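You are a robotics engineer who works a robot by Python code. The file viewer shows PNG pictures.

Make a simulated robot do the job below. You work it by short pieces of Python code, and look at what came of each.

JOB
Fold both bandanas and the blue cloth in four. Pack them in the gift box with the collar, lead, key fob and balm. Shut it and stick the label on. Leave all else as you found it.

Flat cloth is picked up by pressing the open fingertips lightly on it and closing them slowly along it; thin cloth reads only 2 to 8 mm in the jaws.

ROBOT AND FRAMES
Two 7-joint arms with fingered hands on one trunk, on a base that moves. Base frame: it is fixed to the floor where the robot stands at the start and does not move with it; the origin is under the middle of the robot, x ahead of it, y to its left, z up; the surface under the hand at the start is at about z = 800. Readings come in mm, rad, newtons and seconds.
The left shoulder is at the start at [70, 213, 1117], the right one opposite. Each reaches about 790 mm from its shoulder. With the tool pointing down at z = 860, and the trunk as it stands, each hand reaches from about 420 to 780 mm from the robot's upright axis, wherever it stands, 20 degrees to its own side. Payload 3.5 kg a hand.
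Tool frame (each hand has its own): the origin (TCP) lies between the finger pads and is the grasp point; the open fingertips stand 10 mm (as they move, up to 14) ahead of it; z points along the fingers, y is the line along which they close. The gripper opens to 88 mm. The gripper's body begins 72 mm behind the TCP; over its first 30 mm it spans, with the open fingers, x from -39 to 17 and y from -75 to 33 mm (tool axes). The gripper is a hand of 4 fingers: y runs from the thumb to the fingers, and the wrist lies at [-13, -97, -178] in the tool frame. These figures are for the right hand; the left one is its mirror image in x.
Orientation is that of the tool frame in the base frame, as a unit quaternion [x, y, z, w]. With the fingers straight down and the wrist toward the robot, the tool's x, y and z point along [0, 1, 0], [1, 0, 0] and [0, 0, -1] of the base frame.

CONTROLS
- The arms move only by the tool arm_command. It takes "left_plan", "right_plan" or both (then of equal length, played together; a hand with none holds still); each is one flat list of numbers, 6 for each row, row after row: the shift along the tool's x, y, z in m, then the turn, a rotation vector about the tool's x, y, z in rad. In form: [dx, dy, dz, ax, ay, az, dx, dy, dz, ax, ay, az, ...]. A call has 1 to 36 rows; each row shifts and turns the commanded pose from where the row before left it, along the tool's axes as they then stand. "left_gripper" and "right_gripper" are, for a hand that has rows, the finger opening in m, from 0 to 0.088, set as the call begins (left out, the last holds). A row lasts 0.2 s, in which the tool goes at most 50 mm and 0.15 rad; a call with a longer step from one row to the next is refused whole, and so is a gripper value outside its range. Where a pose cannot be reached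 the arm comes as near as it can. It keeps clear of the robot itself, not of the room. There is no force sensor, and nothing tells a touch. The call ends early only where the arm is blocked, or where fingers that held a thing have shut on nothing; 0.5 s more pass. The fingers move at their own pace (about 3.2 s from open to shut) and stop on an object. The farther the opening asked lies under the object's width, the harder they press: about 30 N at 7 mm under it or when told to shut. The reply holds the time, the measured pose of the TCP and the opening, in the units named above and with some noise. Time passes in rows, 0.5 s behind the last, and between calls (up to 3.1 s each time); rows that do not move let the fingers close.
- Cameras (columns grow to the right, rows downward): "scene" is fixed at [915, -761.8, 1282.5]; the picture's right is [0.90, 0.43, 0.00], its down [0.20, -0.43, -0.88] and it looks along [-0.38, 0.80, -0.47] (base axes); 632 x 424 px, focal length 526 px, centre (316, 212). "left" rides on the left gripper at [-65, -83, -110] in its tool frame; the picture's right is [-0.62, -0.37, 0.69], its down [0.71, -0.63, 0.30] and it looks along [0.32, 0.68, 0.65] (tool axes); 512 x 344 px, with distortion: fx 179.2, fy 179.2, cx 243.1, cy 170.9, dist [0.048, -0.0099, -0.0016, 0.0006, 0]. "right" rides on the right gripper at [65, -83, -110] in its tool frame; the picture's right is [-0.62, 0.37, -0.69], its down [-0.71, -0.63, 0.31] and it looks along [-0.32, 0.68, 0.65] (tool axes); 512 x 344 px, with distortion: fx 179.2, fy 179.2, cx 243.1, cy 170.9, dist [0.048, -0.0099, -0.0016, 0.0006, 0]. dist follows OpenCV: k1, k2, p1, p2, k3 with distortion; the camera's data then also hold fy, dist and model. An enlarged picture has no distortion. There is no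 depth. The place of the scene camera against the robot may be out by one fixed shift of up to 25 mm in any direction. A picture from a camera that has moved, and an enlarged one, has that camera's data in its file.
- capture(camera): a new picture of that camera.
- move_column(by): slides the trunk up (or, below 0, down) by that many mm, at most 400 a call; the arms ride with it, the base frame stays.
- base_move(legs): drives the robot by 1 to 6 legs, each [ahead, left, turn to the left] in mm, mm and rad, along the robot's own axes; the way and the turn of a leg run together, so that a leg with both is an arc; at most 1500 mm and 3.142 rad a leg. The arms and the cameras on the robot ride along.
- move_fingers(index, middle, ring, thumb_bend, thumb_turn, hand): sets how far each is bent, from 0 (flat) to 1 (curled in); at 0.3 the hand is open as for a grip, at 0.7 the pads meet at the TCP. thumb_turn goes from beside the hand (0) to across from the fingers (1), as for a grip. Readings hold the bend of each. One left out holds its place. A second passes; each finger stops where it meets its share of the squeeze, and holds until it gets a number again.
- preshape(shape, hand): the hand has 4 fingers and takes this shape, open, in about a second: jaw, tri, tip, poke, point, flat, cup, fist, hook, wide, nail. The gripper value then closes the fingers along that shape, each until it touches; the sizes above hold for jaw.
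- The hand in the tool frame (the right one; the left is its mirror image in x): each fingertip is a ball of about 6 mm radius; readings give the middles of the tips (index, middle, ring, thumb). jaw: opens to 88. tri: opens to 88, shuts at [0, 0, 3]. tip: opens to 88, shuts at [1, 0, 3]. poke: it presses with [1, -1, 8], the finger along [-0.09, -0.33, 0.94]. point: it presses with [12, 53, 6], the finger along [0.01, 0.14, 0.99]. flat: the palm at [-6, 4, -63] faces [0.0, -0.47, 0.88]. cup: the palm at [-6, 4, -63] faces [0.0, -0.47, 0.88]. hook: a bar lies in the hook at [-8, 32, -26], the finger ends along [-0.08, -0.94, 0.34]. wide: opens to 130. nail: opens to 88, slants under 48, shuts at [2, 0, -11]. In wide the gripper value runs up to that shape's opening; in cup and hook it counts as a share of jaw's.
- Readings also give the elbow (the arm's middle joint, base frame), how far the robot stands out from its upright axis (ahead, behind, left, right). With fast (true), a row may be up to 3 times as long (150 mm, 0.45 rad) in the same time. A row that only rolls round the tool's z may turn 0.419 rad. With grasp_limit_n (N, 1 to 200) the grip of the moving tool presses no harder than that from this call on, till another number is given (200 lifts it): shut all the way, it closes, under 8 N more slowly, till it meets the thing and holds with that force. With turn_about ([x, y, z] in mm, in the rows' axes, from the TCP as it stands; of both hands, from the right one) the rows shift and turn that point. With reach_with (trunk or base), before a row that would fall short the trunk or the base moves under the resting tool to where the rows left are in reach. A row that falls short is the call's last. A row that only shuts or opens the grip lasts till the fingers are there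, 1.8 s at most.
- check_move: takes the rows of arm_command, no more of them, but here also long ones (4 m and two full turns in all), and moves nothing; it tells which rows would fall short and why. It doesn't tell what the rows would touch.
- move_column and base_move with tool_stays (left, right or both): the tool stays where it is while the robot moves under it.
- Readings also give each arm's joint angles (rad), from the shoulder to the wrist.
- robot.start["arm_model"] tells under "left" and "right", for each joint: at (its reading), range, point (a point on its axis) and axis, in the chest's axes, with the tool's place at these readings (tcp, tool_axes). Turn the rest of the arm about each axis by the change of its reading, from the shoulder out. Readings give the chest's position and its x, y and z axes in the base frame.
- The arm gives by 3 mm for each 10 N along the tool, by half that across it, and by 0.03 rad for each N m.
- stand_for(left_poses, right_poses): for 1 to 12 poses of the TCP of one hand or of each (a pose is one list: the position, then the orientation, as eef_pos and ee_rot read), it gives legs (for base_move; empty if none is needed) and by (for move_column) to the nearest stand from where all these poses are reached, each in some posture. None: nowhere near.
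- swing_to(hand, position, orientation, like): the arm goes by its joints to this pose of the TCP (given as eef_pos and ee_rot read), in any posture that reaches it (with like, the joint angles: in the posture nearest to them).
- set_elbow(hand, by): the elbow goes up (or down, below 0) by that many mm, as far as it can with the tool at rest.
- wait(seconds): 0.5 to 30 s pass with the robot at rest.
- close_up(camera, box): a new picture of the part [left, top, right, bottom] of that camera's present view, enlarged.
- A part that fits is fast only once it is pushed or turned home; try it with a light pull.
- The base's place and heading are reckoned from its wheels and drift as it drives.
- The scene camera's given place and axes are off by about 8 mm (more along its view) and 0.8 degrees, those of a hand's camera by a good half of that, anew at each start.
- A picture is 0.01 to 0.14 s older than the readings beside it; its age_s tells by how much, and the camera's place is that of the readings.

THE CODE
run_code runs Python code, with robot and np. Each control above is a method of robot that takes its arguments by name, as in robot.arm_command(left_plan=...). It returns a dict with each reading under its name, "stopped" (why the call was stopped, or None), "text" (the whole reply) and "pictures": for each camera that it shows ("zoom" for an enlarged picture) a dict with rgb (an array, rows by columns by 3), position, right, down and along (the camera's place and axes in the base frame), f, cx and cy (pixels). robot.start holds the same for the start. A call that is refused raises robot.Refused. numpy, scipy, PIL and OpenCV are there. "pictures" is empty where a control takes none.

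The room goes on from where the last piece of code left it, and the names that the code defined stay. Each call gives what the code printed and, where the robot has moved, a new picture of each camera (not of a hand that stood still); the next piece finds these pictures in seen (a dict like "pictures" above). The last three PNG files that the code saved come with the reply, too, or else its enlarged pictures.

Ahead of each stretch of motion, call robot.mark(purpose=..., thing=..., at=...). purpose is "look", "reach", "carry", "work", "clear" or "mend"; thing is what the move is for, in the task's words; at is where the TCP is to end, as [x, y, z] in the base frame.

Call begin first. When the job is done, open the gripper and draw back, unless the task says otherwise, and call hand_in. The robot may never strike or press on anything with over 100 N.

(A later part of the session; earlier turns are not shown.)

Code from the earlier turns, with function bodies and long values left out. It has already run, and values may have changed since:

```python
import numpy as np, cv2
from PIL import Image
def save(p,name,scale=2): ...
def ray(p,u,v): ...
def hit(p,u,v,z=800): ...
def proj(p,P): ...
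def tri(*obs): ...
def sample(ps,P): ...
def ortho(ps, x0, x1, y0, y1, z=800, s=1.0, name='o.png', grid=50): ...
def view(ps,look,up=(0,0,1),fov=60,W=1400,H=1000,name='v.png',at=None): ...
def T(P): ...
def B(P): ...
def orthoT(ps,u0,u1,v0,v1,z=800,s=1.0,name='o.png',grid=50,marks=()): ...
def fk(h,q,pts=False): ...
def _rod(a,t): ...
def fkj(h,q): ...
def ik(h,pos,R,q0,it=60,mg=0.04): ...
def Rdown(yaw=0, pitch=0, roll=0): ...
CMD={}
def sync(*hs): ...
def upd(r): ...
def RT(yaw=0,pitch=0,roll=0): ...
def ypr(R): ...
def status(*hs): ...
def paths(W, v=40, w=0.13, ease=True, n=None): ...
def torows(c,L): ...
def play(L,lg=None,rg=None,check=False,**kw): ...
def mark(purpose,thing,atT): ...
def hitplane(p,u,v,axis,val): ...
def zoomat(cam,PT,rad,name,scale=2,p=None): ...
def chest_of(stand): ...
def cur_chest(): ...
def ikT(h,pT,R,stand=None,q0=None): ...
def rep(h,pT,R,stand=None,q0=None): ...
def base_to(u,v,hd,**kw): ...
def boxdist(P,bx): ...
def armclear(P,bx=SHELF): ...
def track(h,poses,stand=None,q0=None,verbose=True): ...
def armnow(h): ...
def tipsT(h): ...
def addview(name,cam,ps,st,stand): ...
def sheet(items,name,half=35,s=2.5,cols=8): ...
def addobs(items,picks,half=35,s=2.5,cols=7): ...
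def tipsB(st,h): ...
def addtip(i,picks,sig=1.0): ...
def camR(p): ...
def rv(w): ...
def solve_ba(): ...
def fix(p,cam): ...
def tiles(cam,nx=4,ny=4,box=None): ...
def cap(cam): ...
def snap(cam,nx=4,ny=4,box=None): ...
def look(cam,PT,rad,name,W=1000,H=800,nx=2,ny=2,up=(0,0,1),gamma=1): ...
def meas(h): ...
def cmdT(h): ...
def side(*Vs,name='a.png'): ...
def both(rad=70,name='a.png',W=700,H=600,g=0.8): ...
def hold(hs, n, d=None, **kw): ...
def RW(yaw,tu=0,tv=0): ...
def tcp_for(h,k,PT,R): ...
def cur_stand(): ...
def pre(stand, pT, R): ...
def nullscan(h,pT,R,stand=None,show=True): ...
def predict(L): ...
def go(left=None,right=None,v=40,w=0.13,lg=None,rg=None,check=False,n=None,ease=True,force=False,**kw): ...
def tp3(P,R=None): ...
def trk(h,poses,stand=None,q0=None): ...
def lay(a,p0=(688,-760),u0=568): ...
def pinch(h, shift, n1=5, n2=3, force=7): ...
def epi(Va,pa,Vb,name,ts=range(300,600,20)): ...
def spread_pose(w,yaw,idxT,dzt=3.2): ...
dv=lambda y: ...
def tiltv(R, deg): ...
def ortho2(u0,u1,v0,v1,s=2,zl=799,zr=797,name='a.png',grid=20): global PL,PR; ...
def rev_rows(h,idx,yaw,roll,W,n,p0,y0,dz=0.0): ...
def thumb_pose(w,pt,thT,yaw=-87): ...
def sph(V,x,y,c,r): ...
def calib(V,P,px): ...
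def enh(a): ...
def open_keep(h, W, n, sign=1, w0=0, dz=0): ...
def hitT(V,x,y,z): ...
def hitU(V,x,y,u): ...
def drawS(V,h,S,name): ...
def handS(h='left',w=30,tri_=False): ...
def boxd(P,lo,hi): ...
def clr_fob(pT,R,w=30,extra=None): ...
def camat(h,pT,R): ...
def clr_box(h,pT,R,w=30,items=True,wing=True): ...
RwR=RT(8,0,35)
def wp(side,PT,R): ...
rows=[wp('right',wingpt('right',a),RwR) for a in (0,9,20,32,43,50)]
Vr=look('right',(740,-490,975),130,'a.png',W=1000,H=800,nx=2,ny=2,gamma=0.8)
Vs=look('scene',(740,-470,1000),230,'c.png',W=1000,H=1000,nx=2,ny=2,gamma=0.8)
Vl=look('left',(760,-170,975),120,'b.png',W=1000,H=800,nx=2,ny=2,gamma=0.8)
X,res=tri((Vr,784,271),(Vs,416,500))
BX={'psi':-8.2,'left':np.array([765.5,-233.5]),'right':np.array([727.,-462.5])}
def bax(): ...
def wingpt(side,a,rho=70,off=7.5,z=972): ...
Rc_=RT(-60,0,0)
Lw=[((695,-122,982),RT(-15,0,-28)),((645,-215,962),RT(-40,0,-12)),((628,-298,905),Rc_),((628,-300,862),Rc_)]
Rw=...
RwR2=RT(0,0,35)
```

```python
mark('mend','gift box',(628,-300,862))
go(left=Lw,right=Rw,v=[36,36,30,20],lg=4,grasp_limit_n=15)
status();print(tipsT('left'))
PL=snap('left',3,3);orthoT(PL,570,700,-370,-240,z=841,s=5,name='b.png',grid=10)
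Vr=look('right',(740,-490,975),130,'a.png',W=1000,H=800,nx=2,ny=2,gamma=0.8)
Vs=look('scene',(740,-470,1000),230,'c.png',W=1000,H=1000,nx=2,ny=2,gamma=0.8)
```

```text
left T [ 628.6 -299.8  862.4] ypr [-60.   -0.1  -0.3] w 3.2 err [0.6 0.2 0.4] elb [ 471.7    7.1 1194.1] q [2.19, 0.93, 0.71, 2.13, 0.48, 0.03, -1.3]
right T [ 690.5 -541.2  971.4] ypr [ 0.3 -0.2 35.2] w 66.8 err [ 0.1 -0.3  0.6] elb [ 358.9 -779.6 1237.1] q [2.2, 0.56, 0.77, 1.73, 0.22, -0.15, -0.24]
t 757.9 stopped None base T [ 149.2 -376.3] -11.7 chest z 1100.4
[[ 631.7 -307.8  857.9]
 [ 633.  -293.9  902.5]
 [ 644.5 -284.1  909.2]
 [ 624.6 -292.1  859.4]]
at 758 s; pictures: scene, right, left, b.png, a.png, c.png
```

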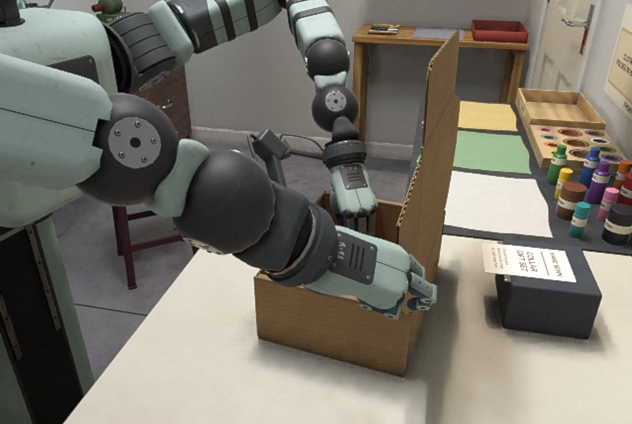

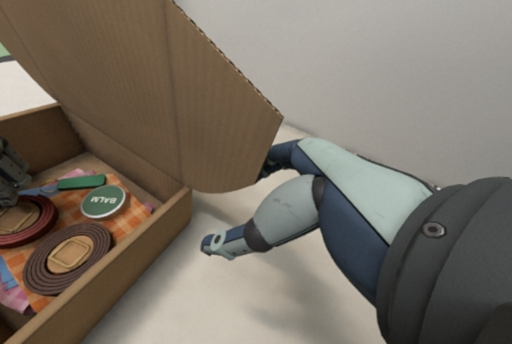

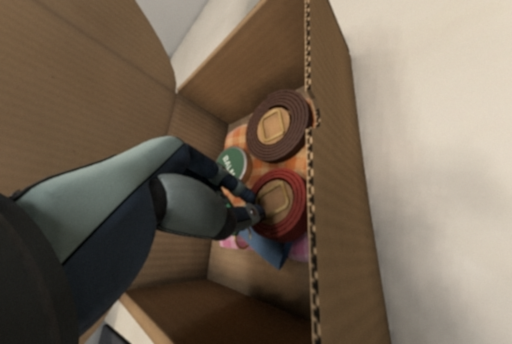

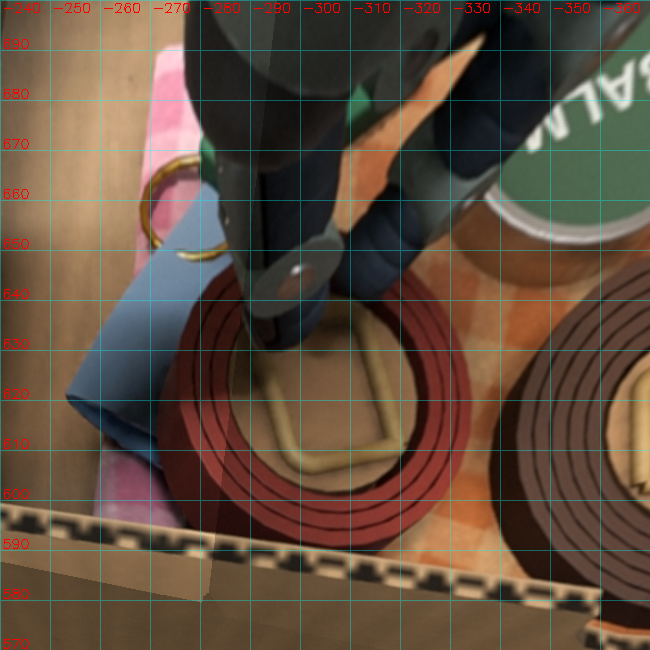

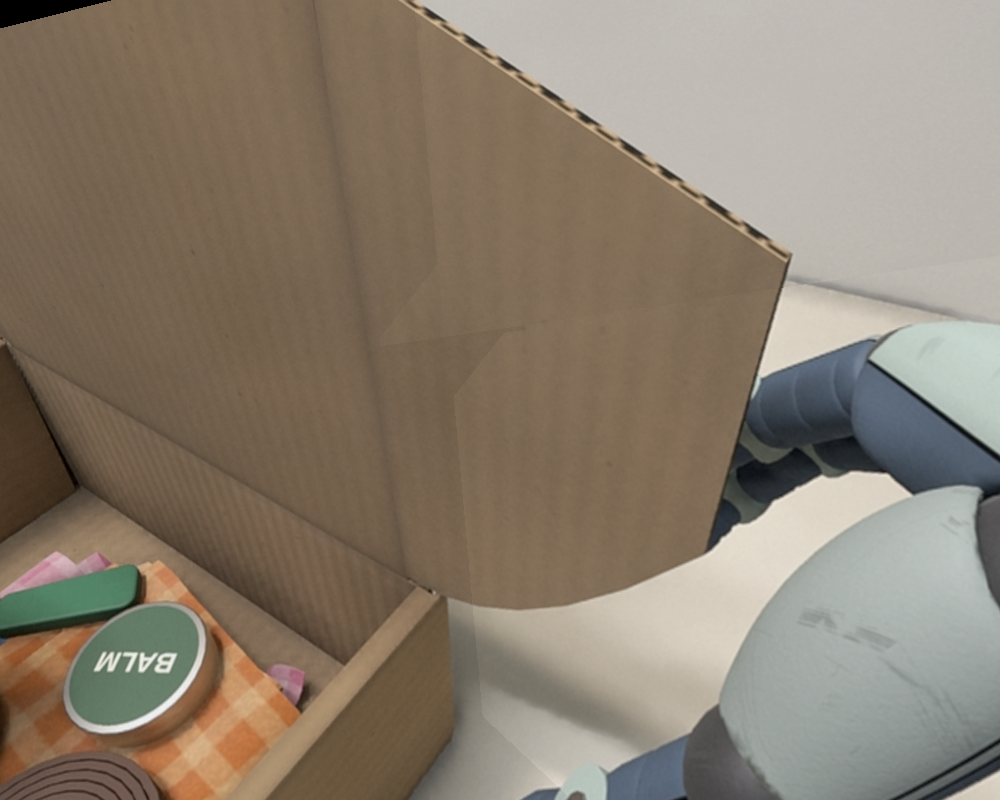

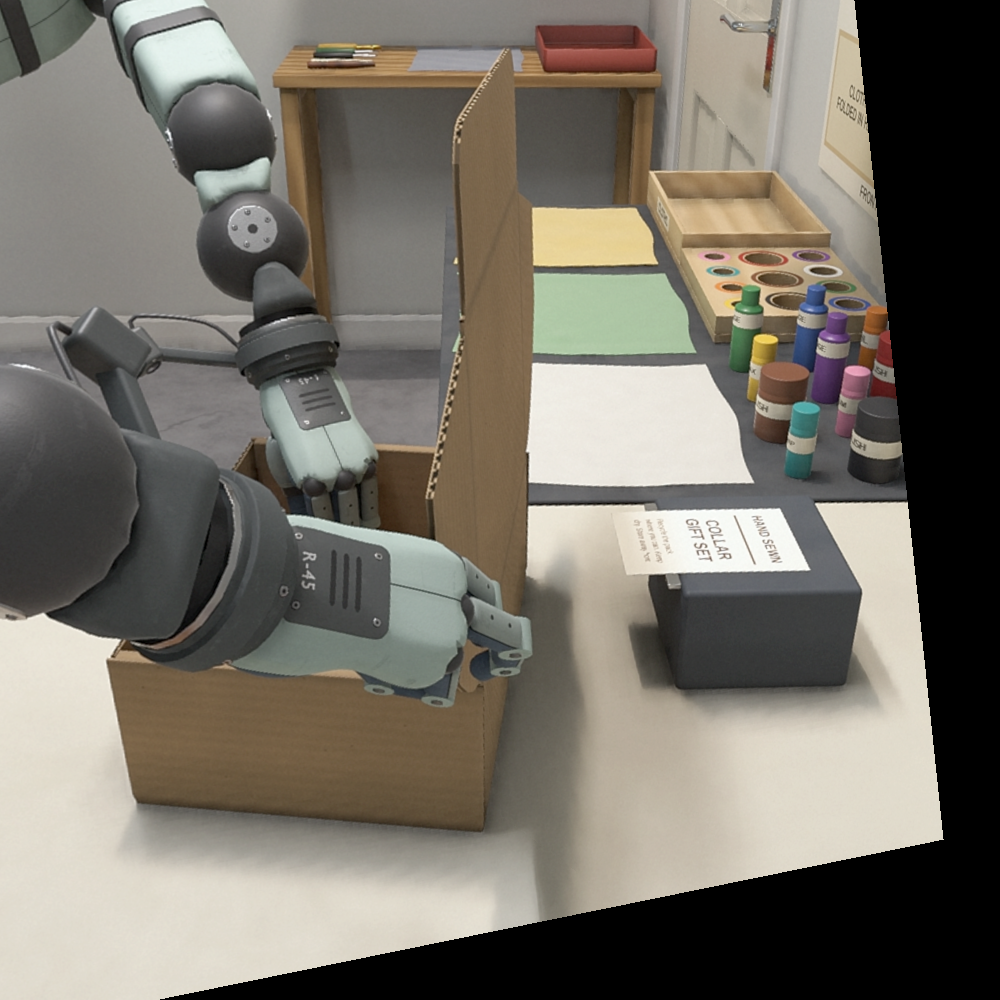

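```python
mark('work','gift box',(627,-306,834))
go(left=[((627,-306,846),Rc_),((627,-306,834),Rc_)],v=[12,5])
status()
Vl=look('left',(627,-306,832),70,'b.png',W=900,H=750,nx=2,ny=2,gamma=0.7)
```

```text
left T [ 628.3 -306.9  839.2] ypr [-60.    0.3   0.2] w 3.2 err [ 1.3 -0.9  5.2] elb [ 482.9   -1.7 1184.1] q [2.12, 0.9, 0.7, 2.12, 0.41, 0.1, -1.33]
right T [ 690.  -541.1  971.7] ypr [ 0.3 -0.2 35.2] w 66.8 err [-0.4 -0.3  0.9] elb [ 359.9 -779.8 1236.8] q [2.2, 0.56, 0.77, 1.73, 0.22, -0.15, -0.24]
t 759.0 stopped None base T [ 149.2 -376.3] -11.7 chest z 1100.3
at 759 s; pictures: scene, left, b.png
```

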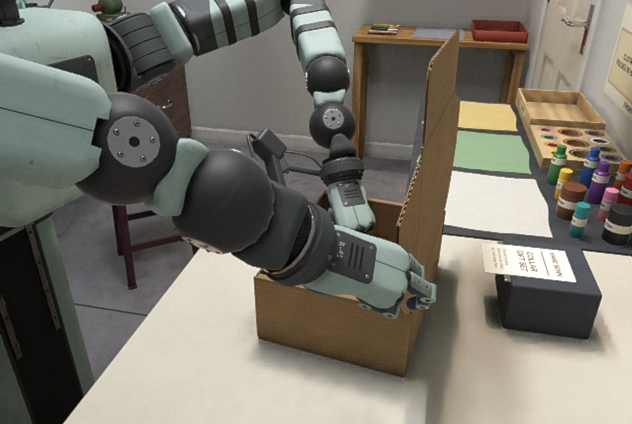

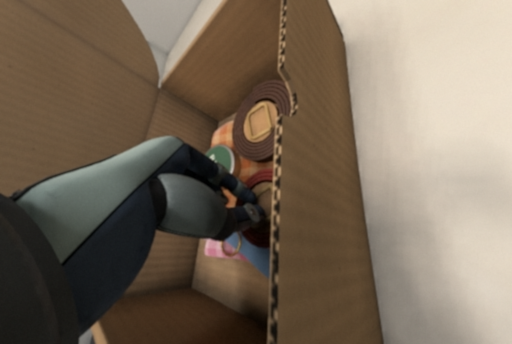

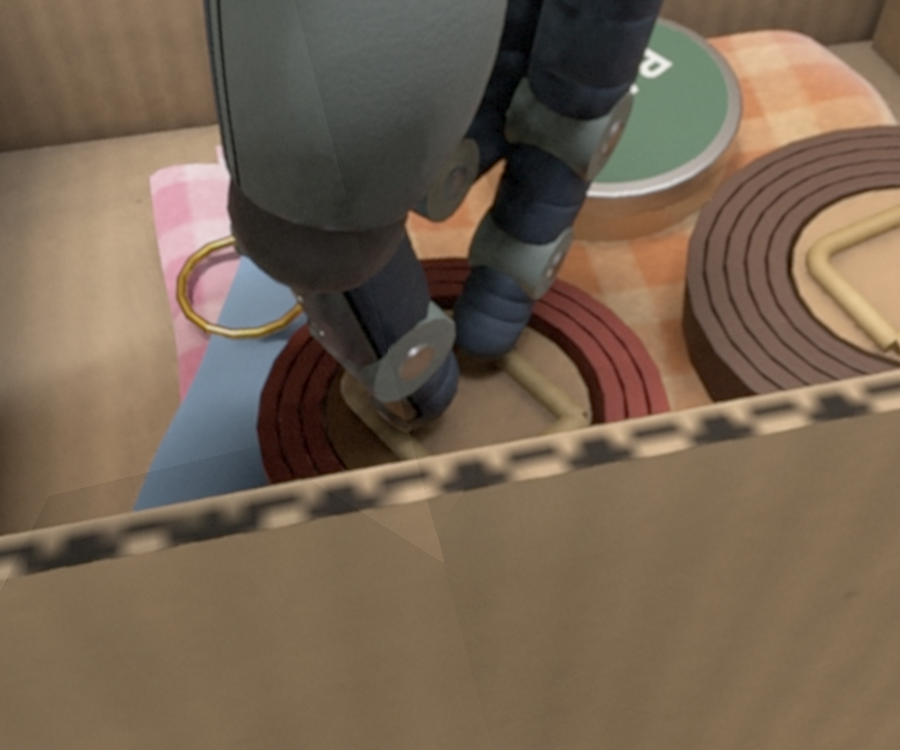

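```python
mark('work','gift box side flap',wp('right',wingpt('right',125),RwR2)[0])
rows=[wp('right',wingpt('right',a),RwR2) for a in (4,12,23,35,47,55)]
play({'right':[(B(p),R) for p,R in rows]})
status()
Vr=look('right',(700,-480,975),140,'a.png',W=1000,H=800,nx=2,ny=2,gamma=0.8)
Vs=look('scene',(740,-470,1000),230,'c.png',W=1000,H=1000,nx=2,ny=2,gamma=0.8)
```

```text
left T [ 628.3 -307.8  839. ] ypr [-60.    0.3   0.1] w 4.8 err [ 1.3 -1.8  5. ] elb [ 482.9   -1.7 1184.1] q [2.11, 0.9, 0.7, 2.12, 0.41, 0.1, -1.33]
right T [ 629.9 -510.2  970.6] ypr [-0.3 -0.3 35.2] w 67.2 err [-0.5 -2.  -0.2] elb [ 337.7 -787.2 1253.9] q [2.3, 0.61, 0.77, 2.02, 0.27, 0.04, -0.15]
t 760.7 stopped None base T [ 149.2 -376.4] -11.7 chest z 1100.3
at 761 s; pictures: scene, right, a.png, c.png
```

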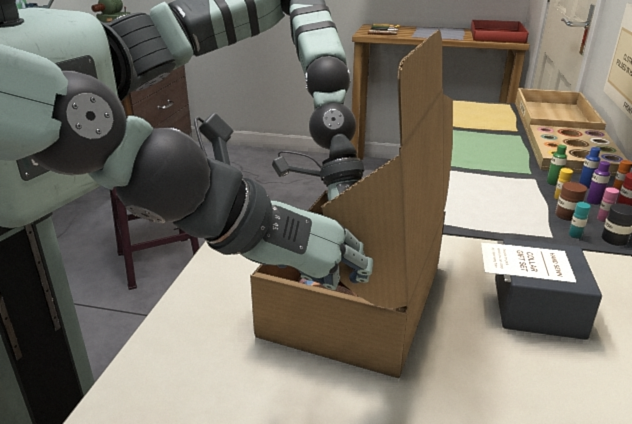

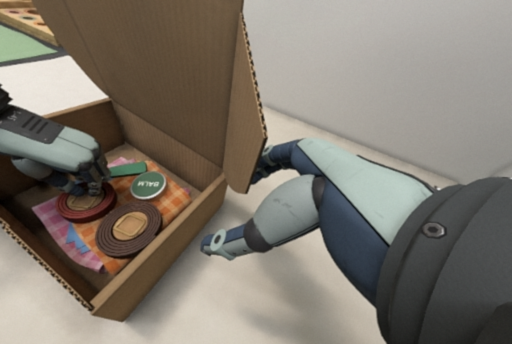

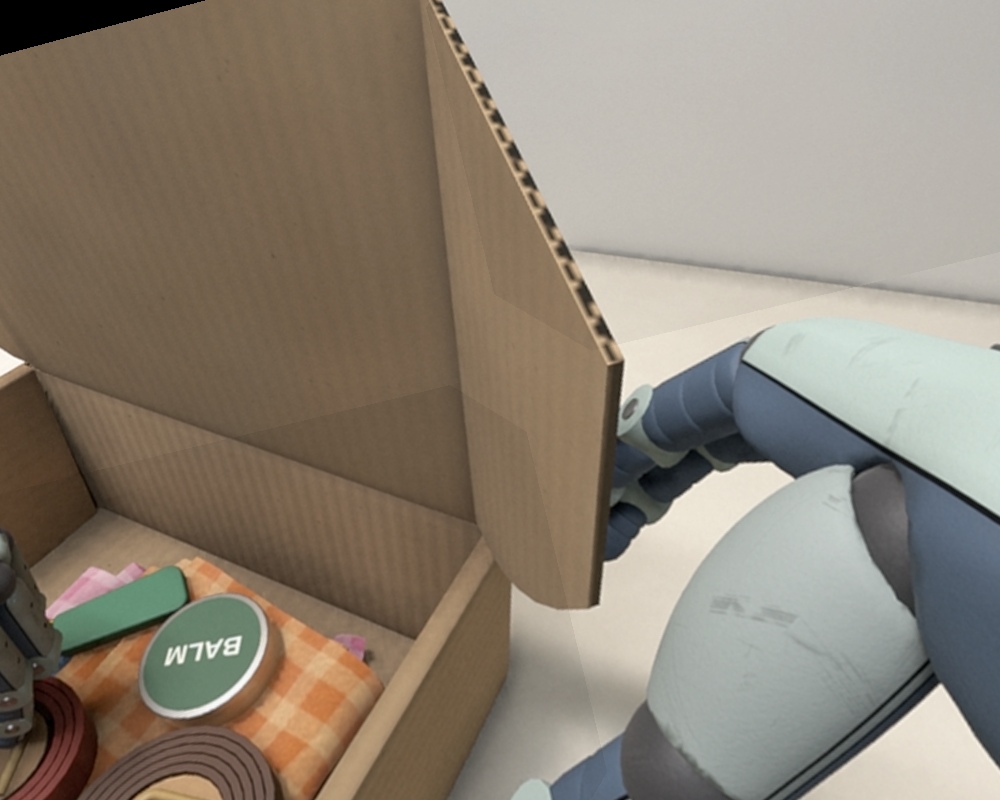

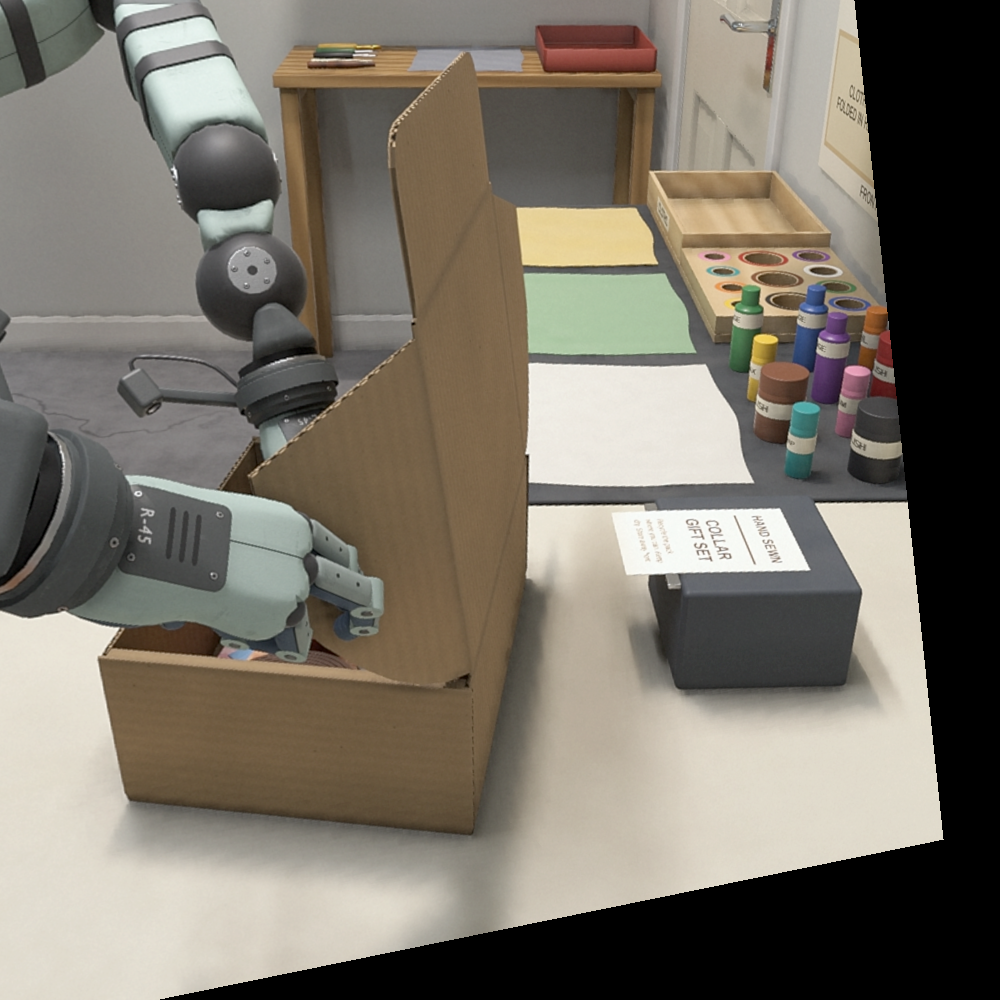

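```python
BX['psi']=-9.5;BX['right']=np.array([719.,-463])
rows=[wp('right',wingpt('right',a,rho=r_),RwR2) for a,r_ in ((57,66),(66,68),(78,69),(90,70),(100,70))]
print([p.round() for p,R in rows],T(CMD['right'][0]))
play({'right':[(B(p),R) for p,R in rows]})
status()
Vr=look('right',(690,-450,975),140,'a.png',W=1000,H=800,nx=2,ny=2,gamma=0.8)
Vs=look('scene',(740,-470,1000),230,'c.png',W=1000,H=1000,nx=2,ny=2,gamma=0.8)
```

```text
[array([ 624., -504.,  971.]), array([ 618., -495.,  971.]), array([ 613., -481.,  971.]), array([ 611., -466.,  971.]), array([ 613., -454.,  971.])] [ 630.4 -508.2  970.8]
left T [ 628.1 -307.5  838.9] ypr [-60.    0.3   0.1] w 5.6 err [ 1.1 -1.5  4.9] elb [ 482.9   -1.7 1184.1] q [2.11, 0.9, 0.7, 2.11, 0.41, 0.1, -1.33]
right T [ 612.7 -454.4  970.6] ypr [-0.2  0.2 34.8] w 66.4 err [-0.3 -0.3 -0.2] elb [ 358.1 -757.  1265. ] q [2.29, 0.49, 0.86, 2.09, 0.32, 0.17, -0.0]
t 762.2 stopped None base T [ 149.1 -376.3] -11.7 chest z 1100.3
at 762 s; pictures: scene, right, a.png, c.png
```

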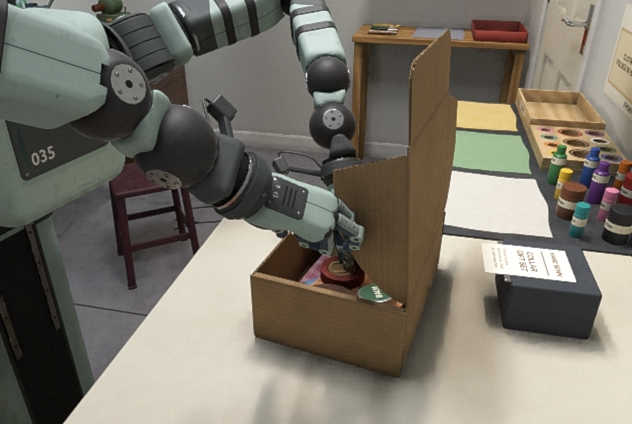

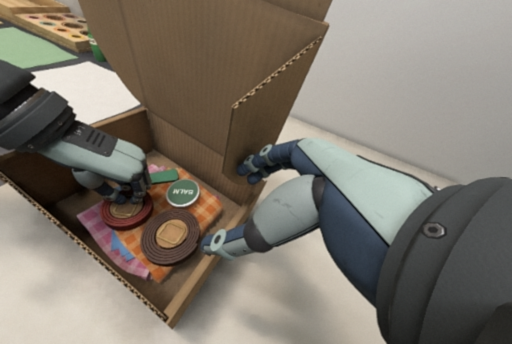

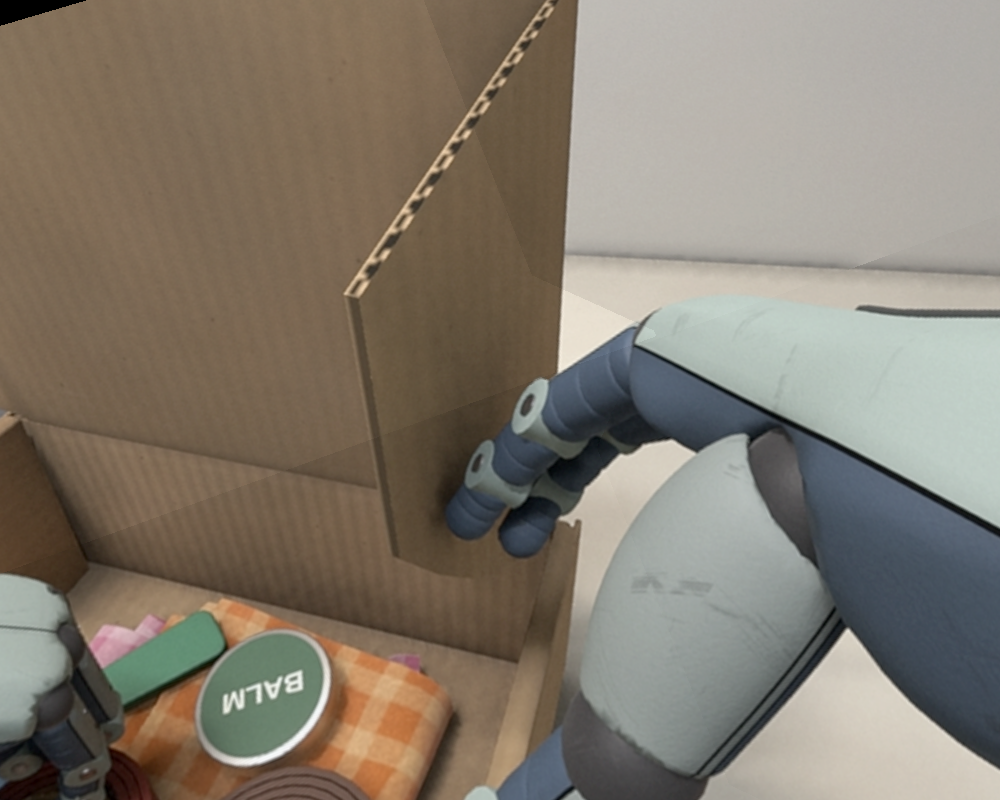

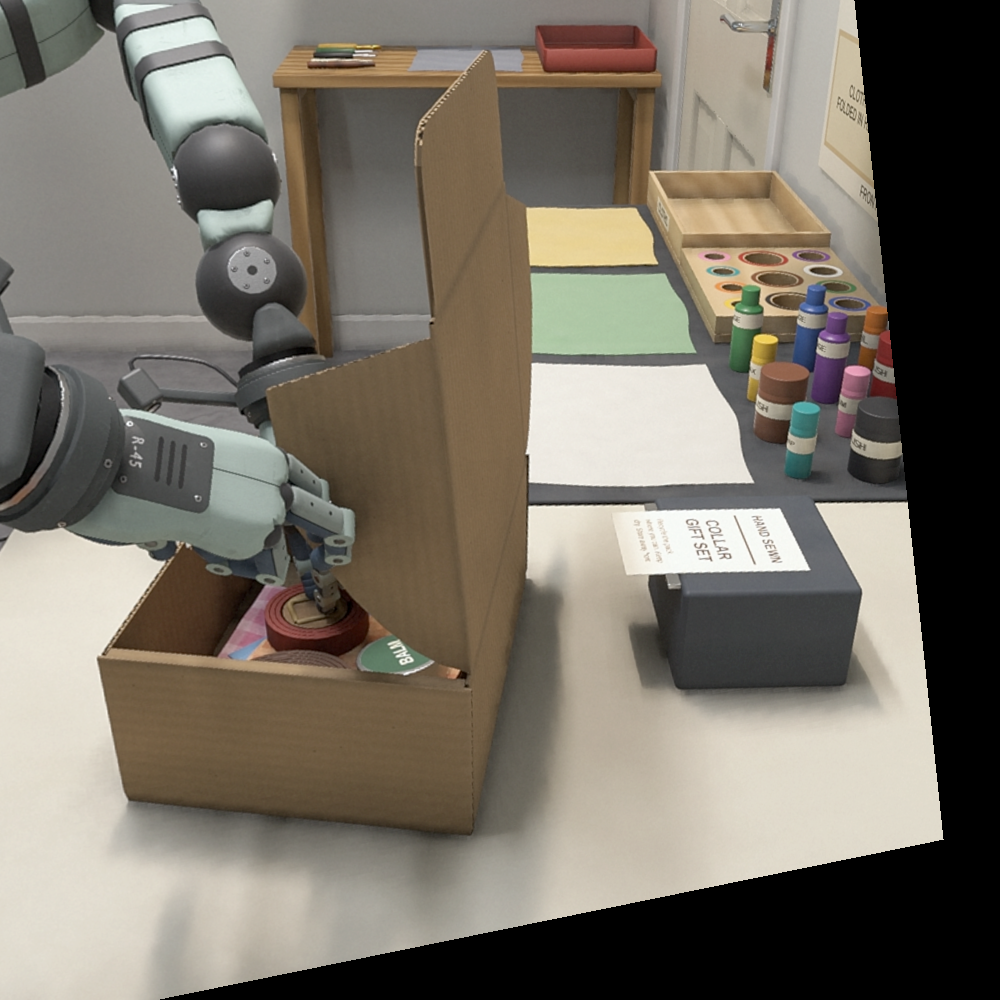

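```python
BX['right']=np.array([717.,-463])
rows=[wp('right',wingpt('right',a),RwR2) for a in (107,113,114)]
play({'right':[(B(p),R) for p,R in rows]})
def wing_angle_R():
    V=look('right',(670,-440,1010),110,None,W=1000,H=800,nx=2,ny=2,gamma=0.8);return V
V1=wing_angle_R()
rows=[wp('right',wingpt('right',a),RwR2) for a in (106,94,82,74)]
play({'right':[(B(p),R) for p,R in rows]})
status()
V2=wing_angle_R()
side(V1,V2,name='a.png')
Vs=look('scene',(740,-470,1000),230,'c.png',W=1000,H=1000,nx=2,ny=2,gamma=0.8)
```

```text
left T [ 628.4 -307.8  839. ] ypr [-60.1   0.4   0.1] w 4.0 err [ 1.4 -1.8  5. ] elb [ 483.    -1.8 1184.2] q [2.11, 0.9, 0.7, 2.11, 0.41, 0.1, -1.33]
right T [ 611.4 -485.8  970.6] ypr [-0.2  0.2 34.8] w 66.4 err [ 0.6 -0.  -0.2] elb [ 340.6 -778.6 1260.9] q [2.32, 0.58, 0.8, 2.1, 0.29, 0.12, -0.08]
t 765.2 stopped None base T [ 149.2 -376.3] -11.7 chest z 1100.3
at 765 s; pictures: scene, right, c.png
```

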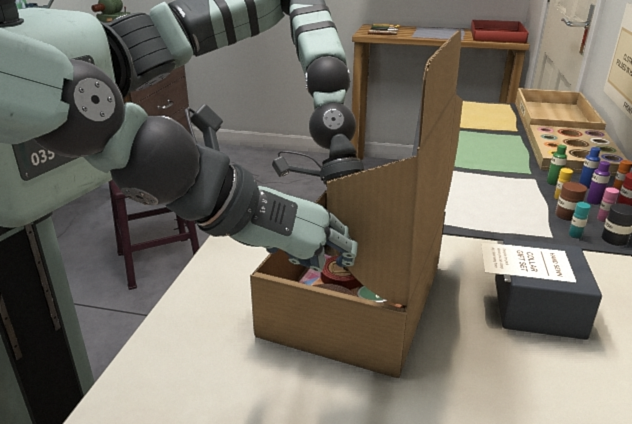

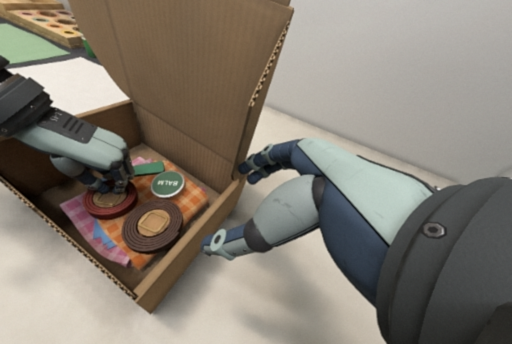

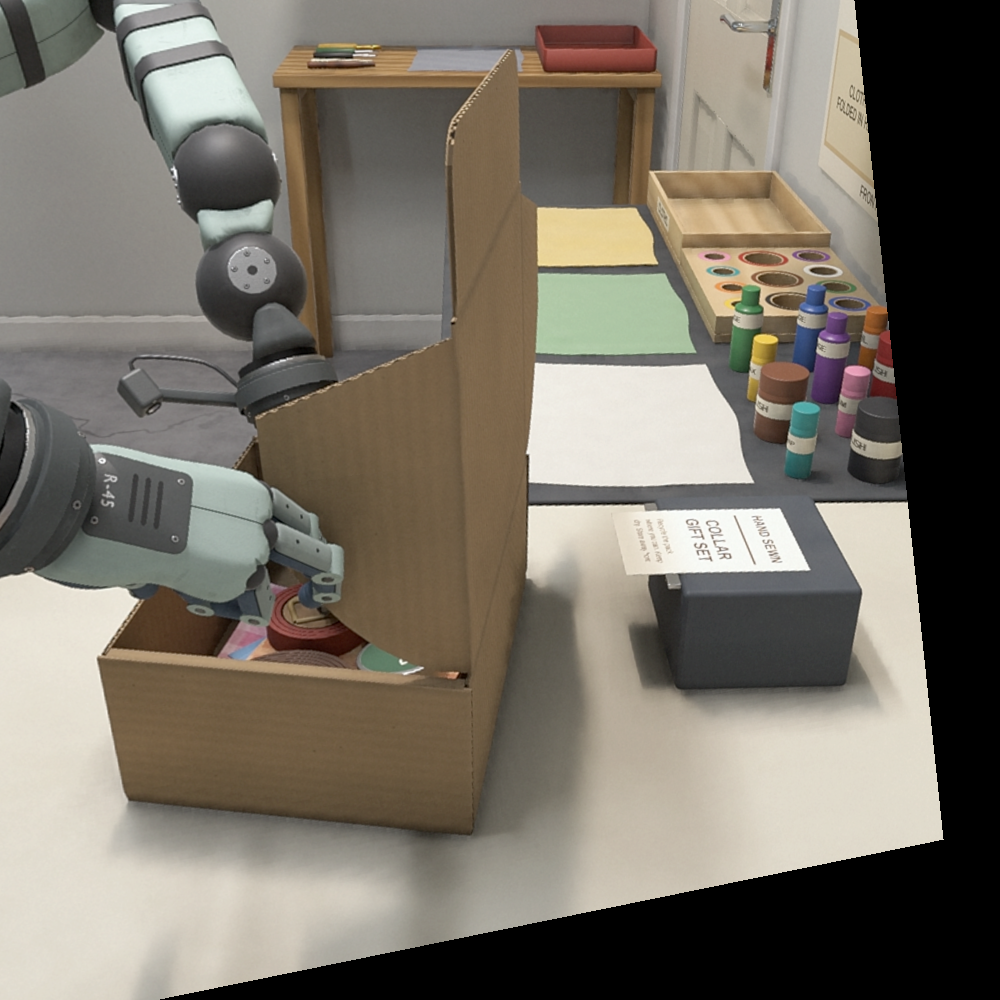

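```python
Vr=look('right',(660,-475,990),90,'a.png',W=1100,H=900,nx=3,ny=3,gamma=0.8)
print(tipsT('right'))
Image.fromarray(V1['rgb']).save('b.png')
Vl=look('left',(680,-440,950),140,'c.png',W=1000,H=800,nx=3,ny=3,gamma=0.8)
```

```text
[[ 649.3 -477.9  972.4]
 [ 650.1 -489.9  964.7]
 [ 605.  -530.3  997. ]
 [ 572.5 -483.5  968.4]]
at 765 s; pictures: a.png, b.png, c.png
```

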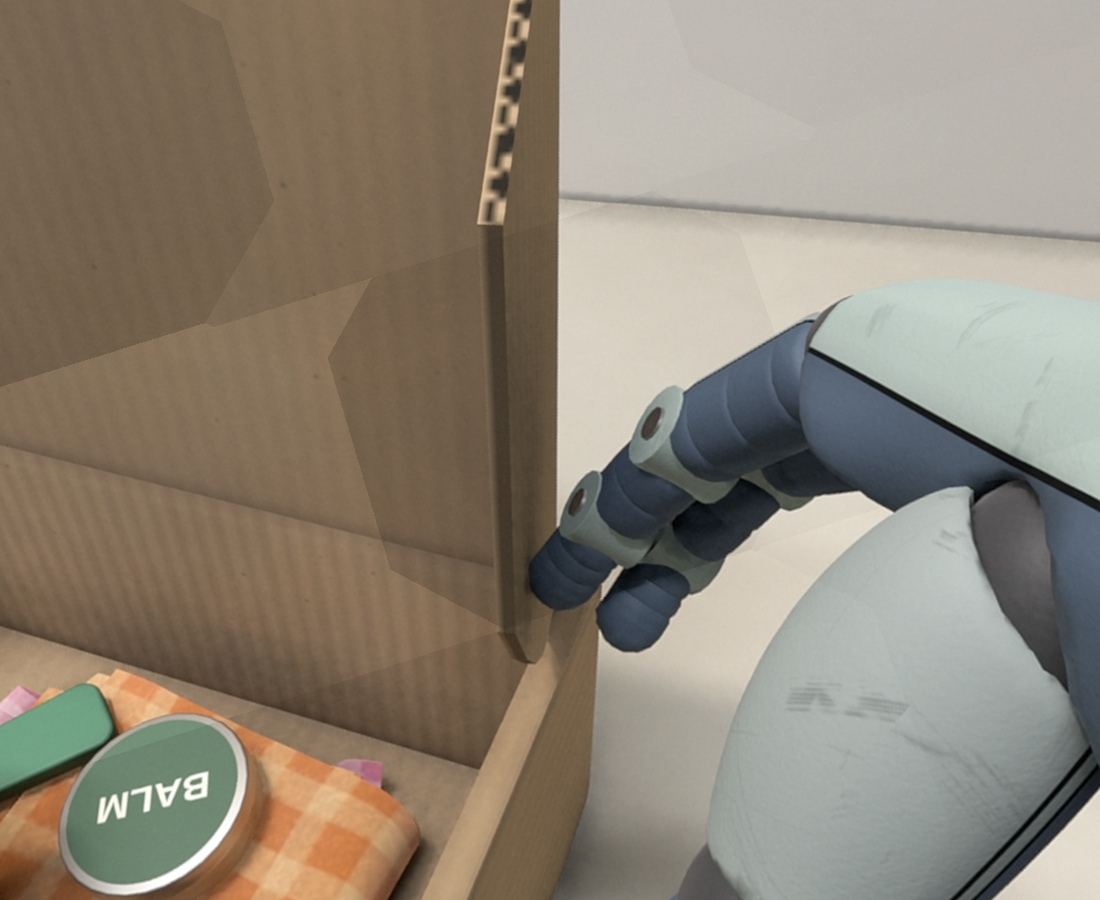

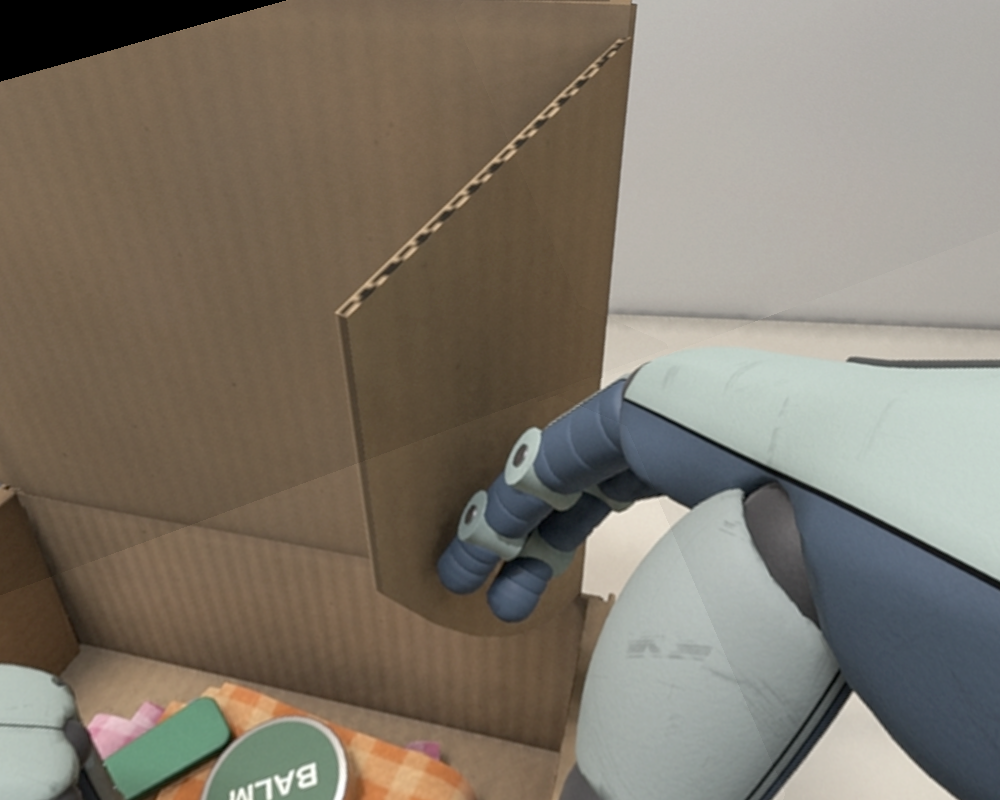

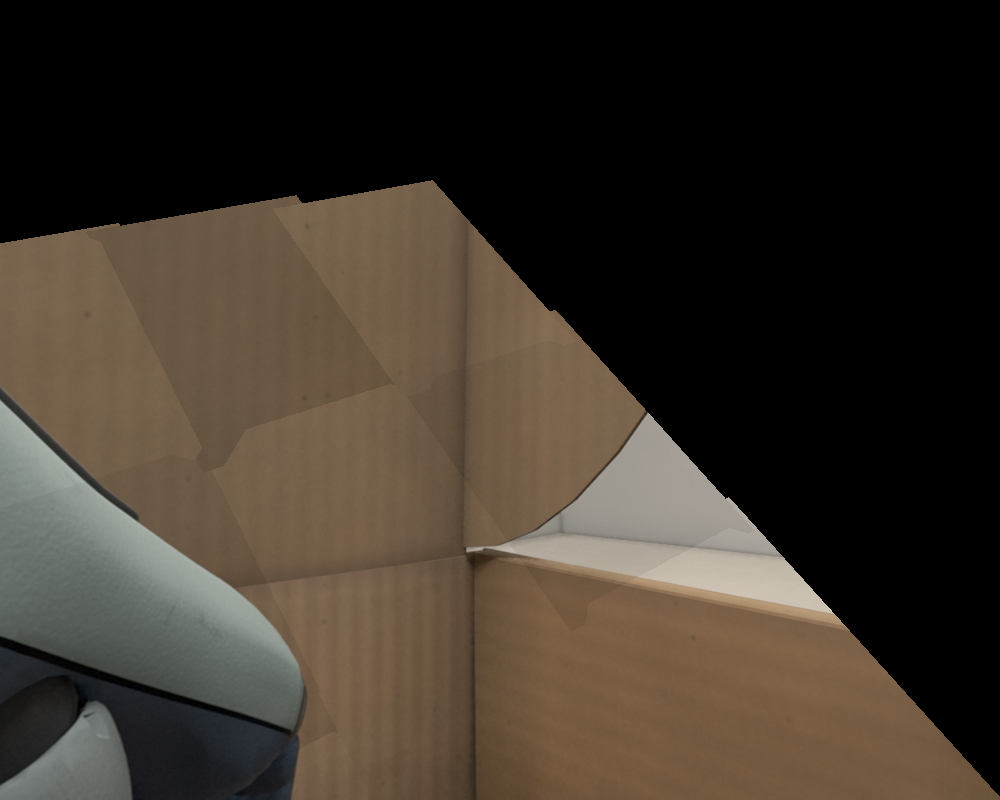

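```python
rows=[wp('right',wingpt('right',a),RwR2) for a in (66,58)]
play({'right':[(B(p),R) for p,R in rows]})
Vr=look('right',(660,-480,990),90,'a.png',W=1100,H=900,nx=3,ny=3,gamma=0.8)
Vs=look('scene',(680,-470,1020),120,'c.png',W=1000,H=1000,nx=2,ny=2,gamma=0.8)
print(tipsT('right'))
```

```text
[[ 655.4 -496.4  972. ]
 [ 657.  -507.9  964.9]
 [ 612.1 -548.7  996.9]
 [ 579.5 -501.7  968.7]]
at 766 s; pictures: scene, right, a.png, c.png
```

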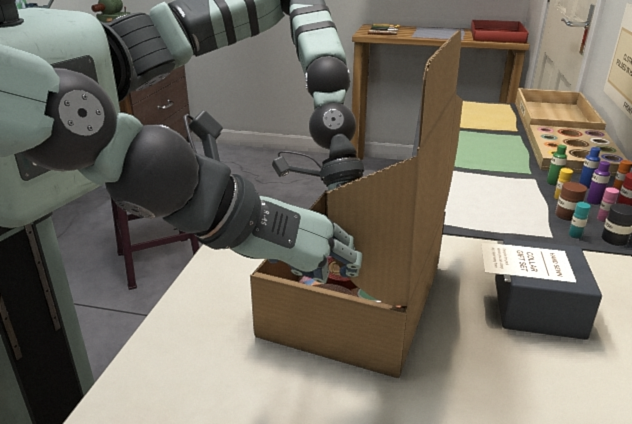

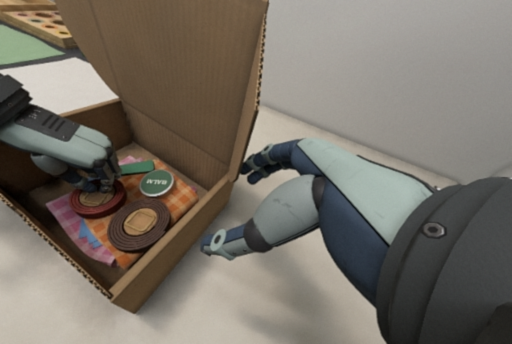

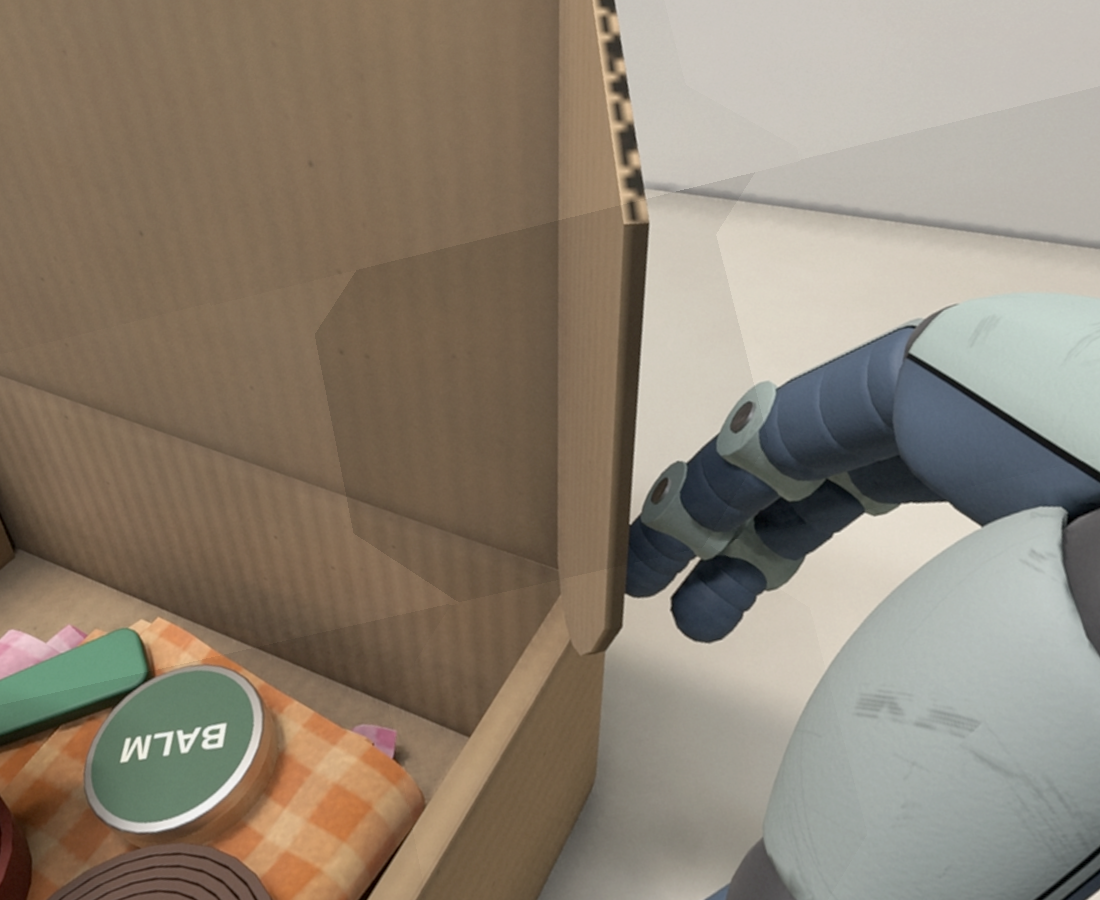

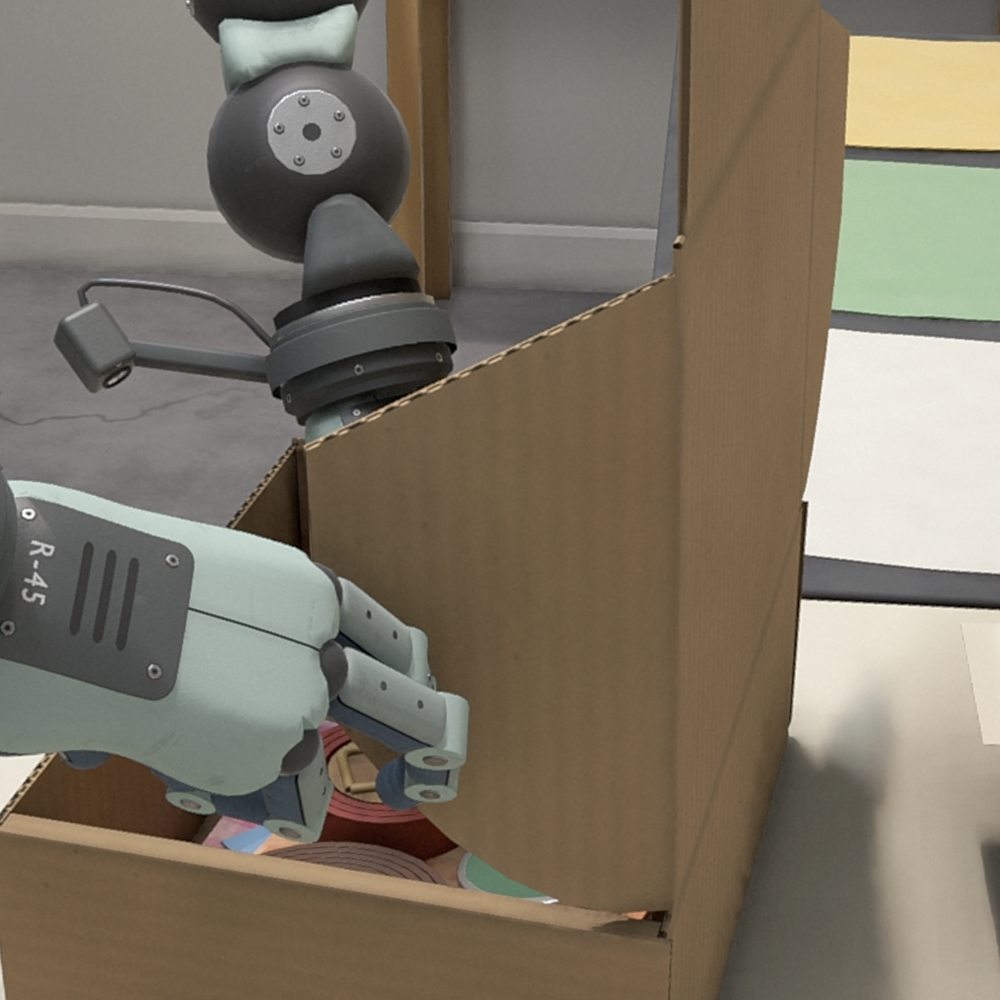

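```python
WOUT=np.array([(0,0),(12,2),(29,12),(43,22),(60,41),(73,60),(86,81),(86,150),(0,181)],np.float32)
def poly_d(poly,a,b): return max(0,-cv2.pointPolygonTest(poly,(float(a),float(b)),True))
def clr_wing(h,pT,R,side,al,w=66,S=None):
    S=handS(h,w) if S is None else S;P=T(B(pT)+S[:,:3]@R.T);r=S[:,3]
    a=np.radians(al);s=-1 if side=='right' else 1;A,Bb=bax()
    e=-np.sin(a)*A+s*np.cos(a)*Bb;n=np.cos(a)*A+s*np.sin(a)*Bb
    D=P[:,:2]-BX[side]
    dw=np.array([np.hypot(poly_d(WOUT,d@e,p[2]-898),d@n) for d,p in zip(D,P)])-r-1.5
    dl=np.array([np.hypot(poly_d(np.array([(0,0),(236,0),(236,280),(0,280)],np.float32),-s*(d@Bb),p[2]-898),d@A) for d,p in zip(D,P)])-r-1.5
    return 'wing',round(dw[1:].min()),int(dw[1:].argmin())+1,'tip',round(dw[0]),'lid',round(dl.min()),int(dl.argmin())
BX['right']=np.array([720.,-463])
def attR(a):
    s=np.clip((a-85)/70,0,1);return RT(22*s,32*s,35-8*s)
als=(70,84,98,110,122,134,145,154,159)
Rw=[wp('right',wingpt('right',a,rho=70,z=975),attR(a)) for a in als]
for a,(p,R) in zip(als,Rw): print(a,p.round(),clr_wing('right',p,R,'right',a))
go(right=Rw,v=30,check=True)
q=trk('right',Rw[-3:])
SL=handS('left',4);PLs=T(meas('left')[0]+SL[:,:3]@meas('left')[1].T)
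for p,R in Rw[-4:]:
    S=handS('right',66);P=T(B(p)+S[:,:3]@R.T);D=np.linalg.norm(P[:,None]-PLs[None],axis=2)-S[:,3:4]-SL[:,3][None];print('hand-hand',D.min().round(),np.unravel_index(D.argmin(),D.shape))
```

```text
70 [ 615. -491.  974.] ('wing', 11, 1, 'tip', 6, 'lid', 59, 1)
84 [ 612. -474.  974.] ('wing', 9, 1, 'tip', 6, 'lid', 55, 2)
98 [ 614. -459.  970.] ('wing', 7, 1, 'tip', 5, 'lid', 50, 2)
110 [ 620. -448.  967.] ('wing', 4, 1, 'tip', 3, 'lid', 47, 2)
122 [ 629. -437.  963.] ('wing', 2, 1, 'tip', 1, 'lid', 44, 2)
134 [ 641. -428.  960.] ('wing', 0, 1, 'tip', -1, 'lid', 38, 2)
145 [ 654. -421.  957.] ('wing', -2, 1, 'tip', -2, 'lid', 30, 1)
154 [ 666. -417.  955.] ('wing', -3, 1, 'tip', -4, 'lid', 22, 1)
159 [ 672. -415.  955.] ('wing', -4, 1, 'tip', -4, 'lid', 17, 1)
right {'shelf': 101, 'wing': 167, 'lid': 173} ik miss 0
8 rows: every row is in reach
   r [ 654. -421.  957.] [19. 27. 28.] OK q 2.03 0.49 0.81 1.98 -0.19 0.33 -0.77 elb [ 392. -764. 1203.] j5 [ 508. -619. 1078.] {'shelf': 107, 'wing': 186, 'lid': 192} cam [ 527. -459. 1033.]
   r [ 666. -417.  955.] [22. 32. 27.] OK q 1.97 0.47 0.80 1.91 -0.29 0.30 -0.88 elb [ 399. -762. 1189.] j5 [ 518. -622. 1060.] {'shelf': 98, 'wing': 175, 'lid': 181} cam [ 536. -460. 1021.]
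   r [ 672. -415.  955.] [22. 32. 27.] OK q 1.96 0.46 0.81 1.89 -0.29 0.29 -0.89 elb [ 402. -759. 1186.] j5 [ 523. -621. 1058.] {'shelf': 98, 'wing': 169, 'lid': 175} cam [ 541. -459. 1019.]
hand-hand 97.0 (np.int64(16), np.int64(3))
hand-hand 88.0 (np.int64(16), np.int64(3))
hand-hand 83.0 (np.int64(16), np.int64(3))
hand-hand 81.0 (np.int64(16), np.int64(3))
at 766 s; pictures: scene
```

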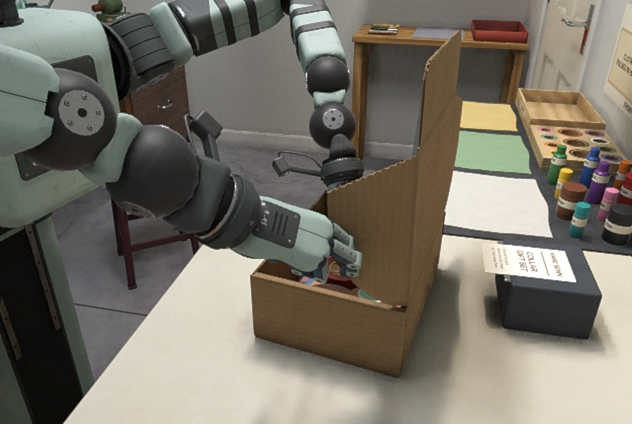

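```python
go(right=Rw,v=26,w=0.12)
status()
Vr=look('right',(690,-420,990),120,'a.png',W=1100,H=900,nx=3,ny=3,gamma=0.8)
Vs=look('scene',(740,-470,1000),230,'c.png',W=1000,H=1000,nx=2,ny=2,gamma=0.8)
print(tipsT('right'))
```

```text
left T [ 627.7 -307.   837.8] ypr [-59.9   0.1   0.1] w 5.2 err [ 0.7 -1.   3.8] elb [ 483.    -1.8 1184.2] q [2.11, 0.9, 0.7, 2.12, 0.41, 0.1, -1.33]
right T [ 672.8 -414.8  955.2] ypr [22.  32.3 27. ] w 64.8 err [ 0.7 -0.   0.2] elb [ 403.6 -759.2 1187.1] q [1.96, 0.46, 0.81, 1.89, -0.3, 0.3, -0.89]
t 768.1 stopped None base T [ 149.1 -376.3] -11.7 chest z 1100.3
[[ 698.1 -395.3  976.9]
 [ 706.8 -405.9  970.3]
 [ 667.1 -460.7  979.2]
 [ 642.7 -424.9  932.4]]
at 768 s; pictures: scene, right, a.png, c.png
```

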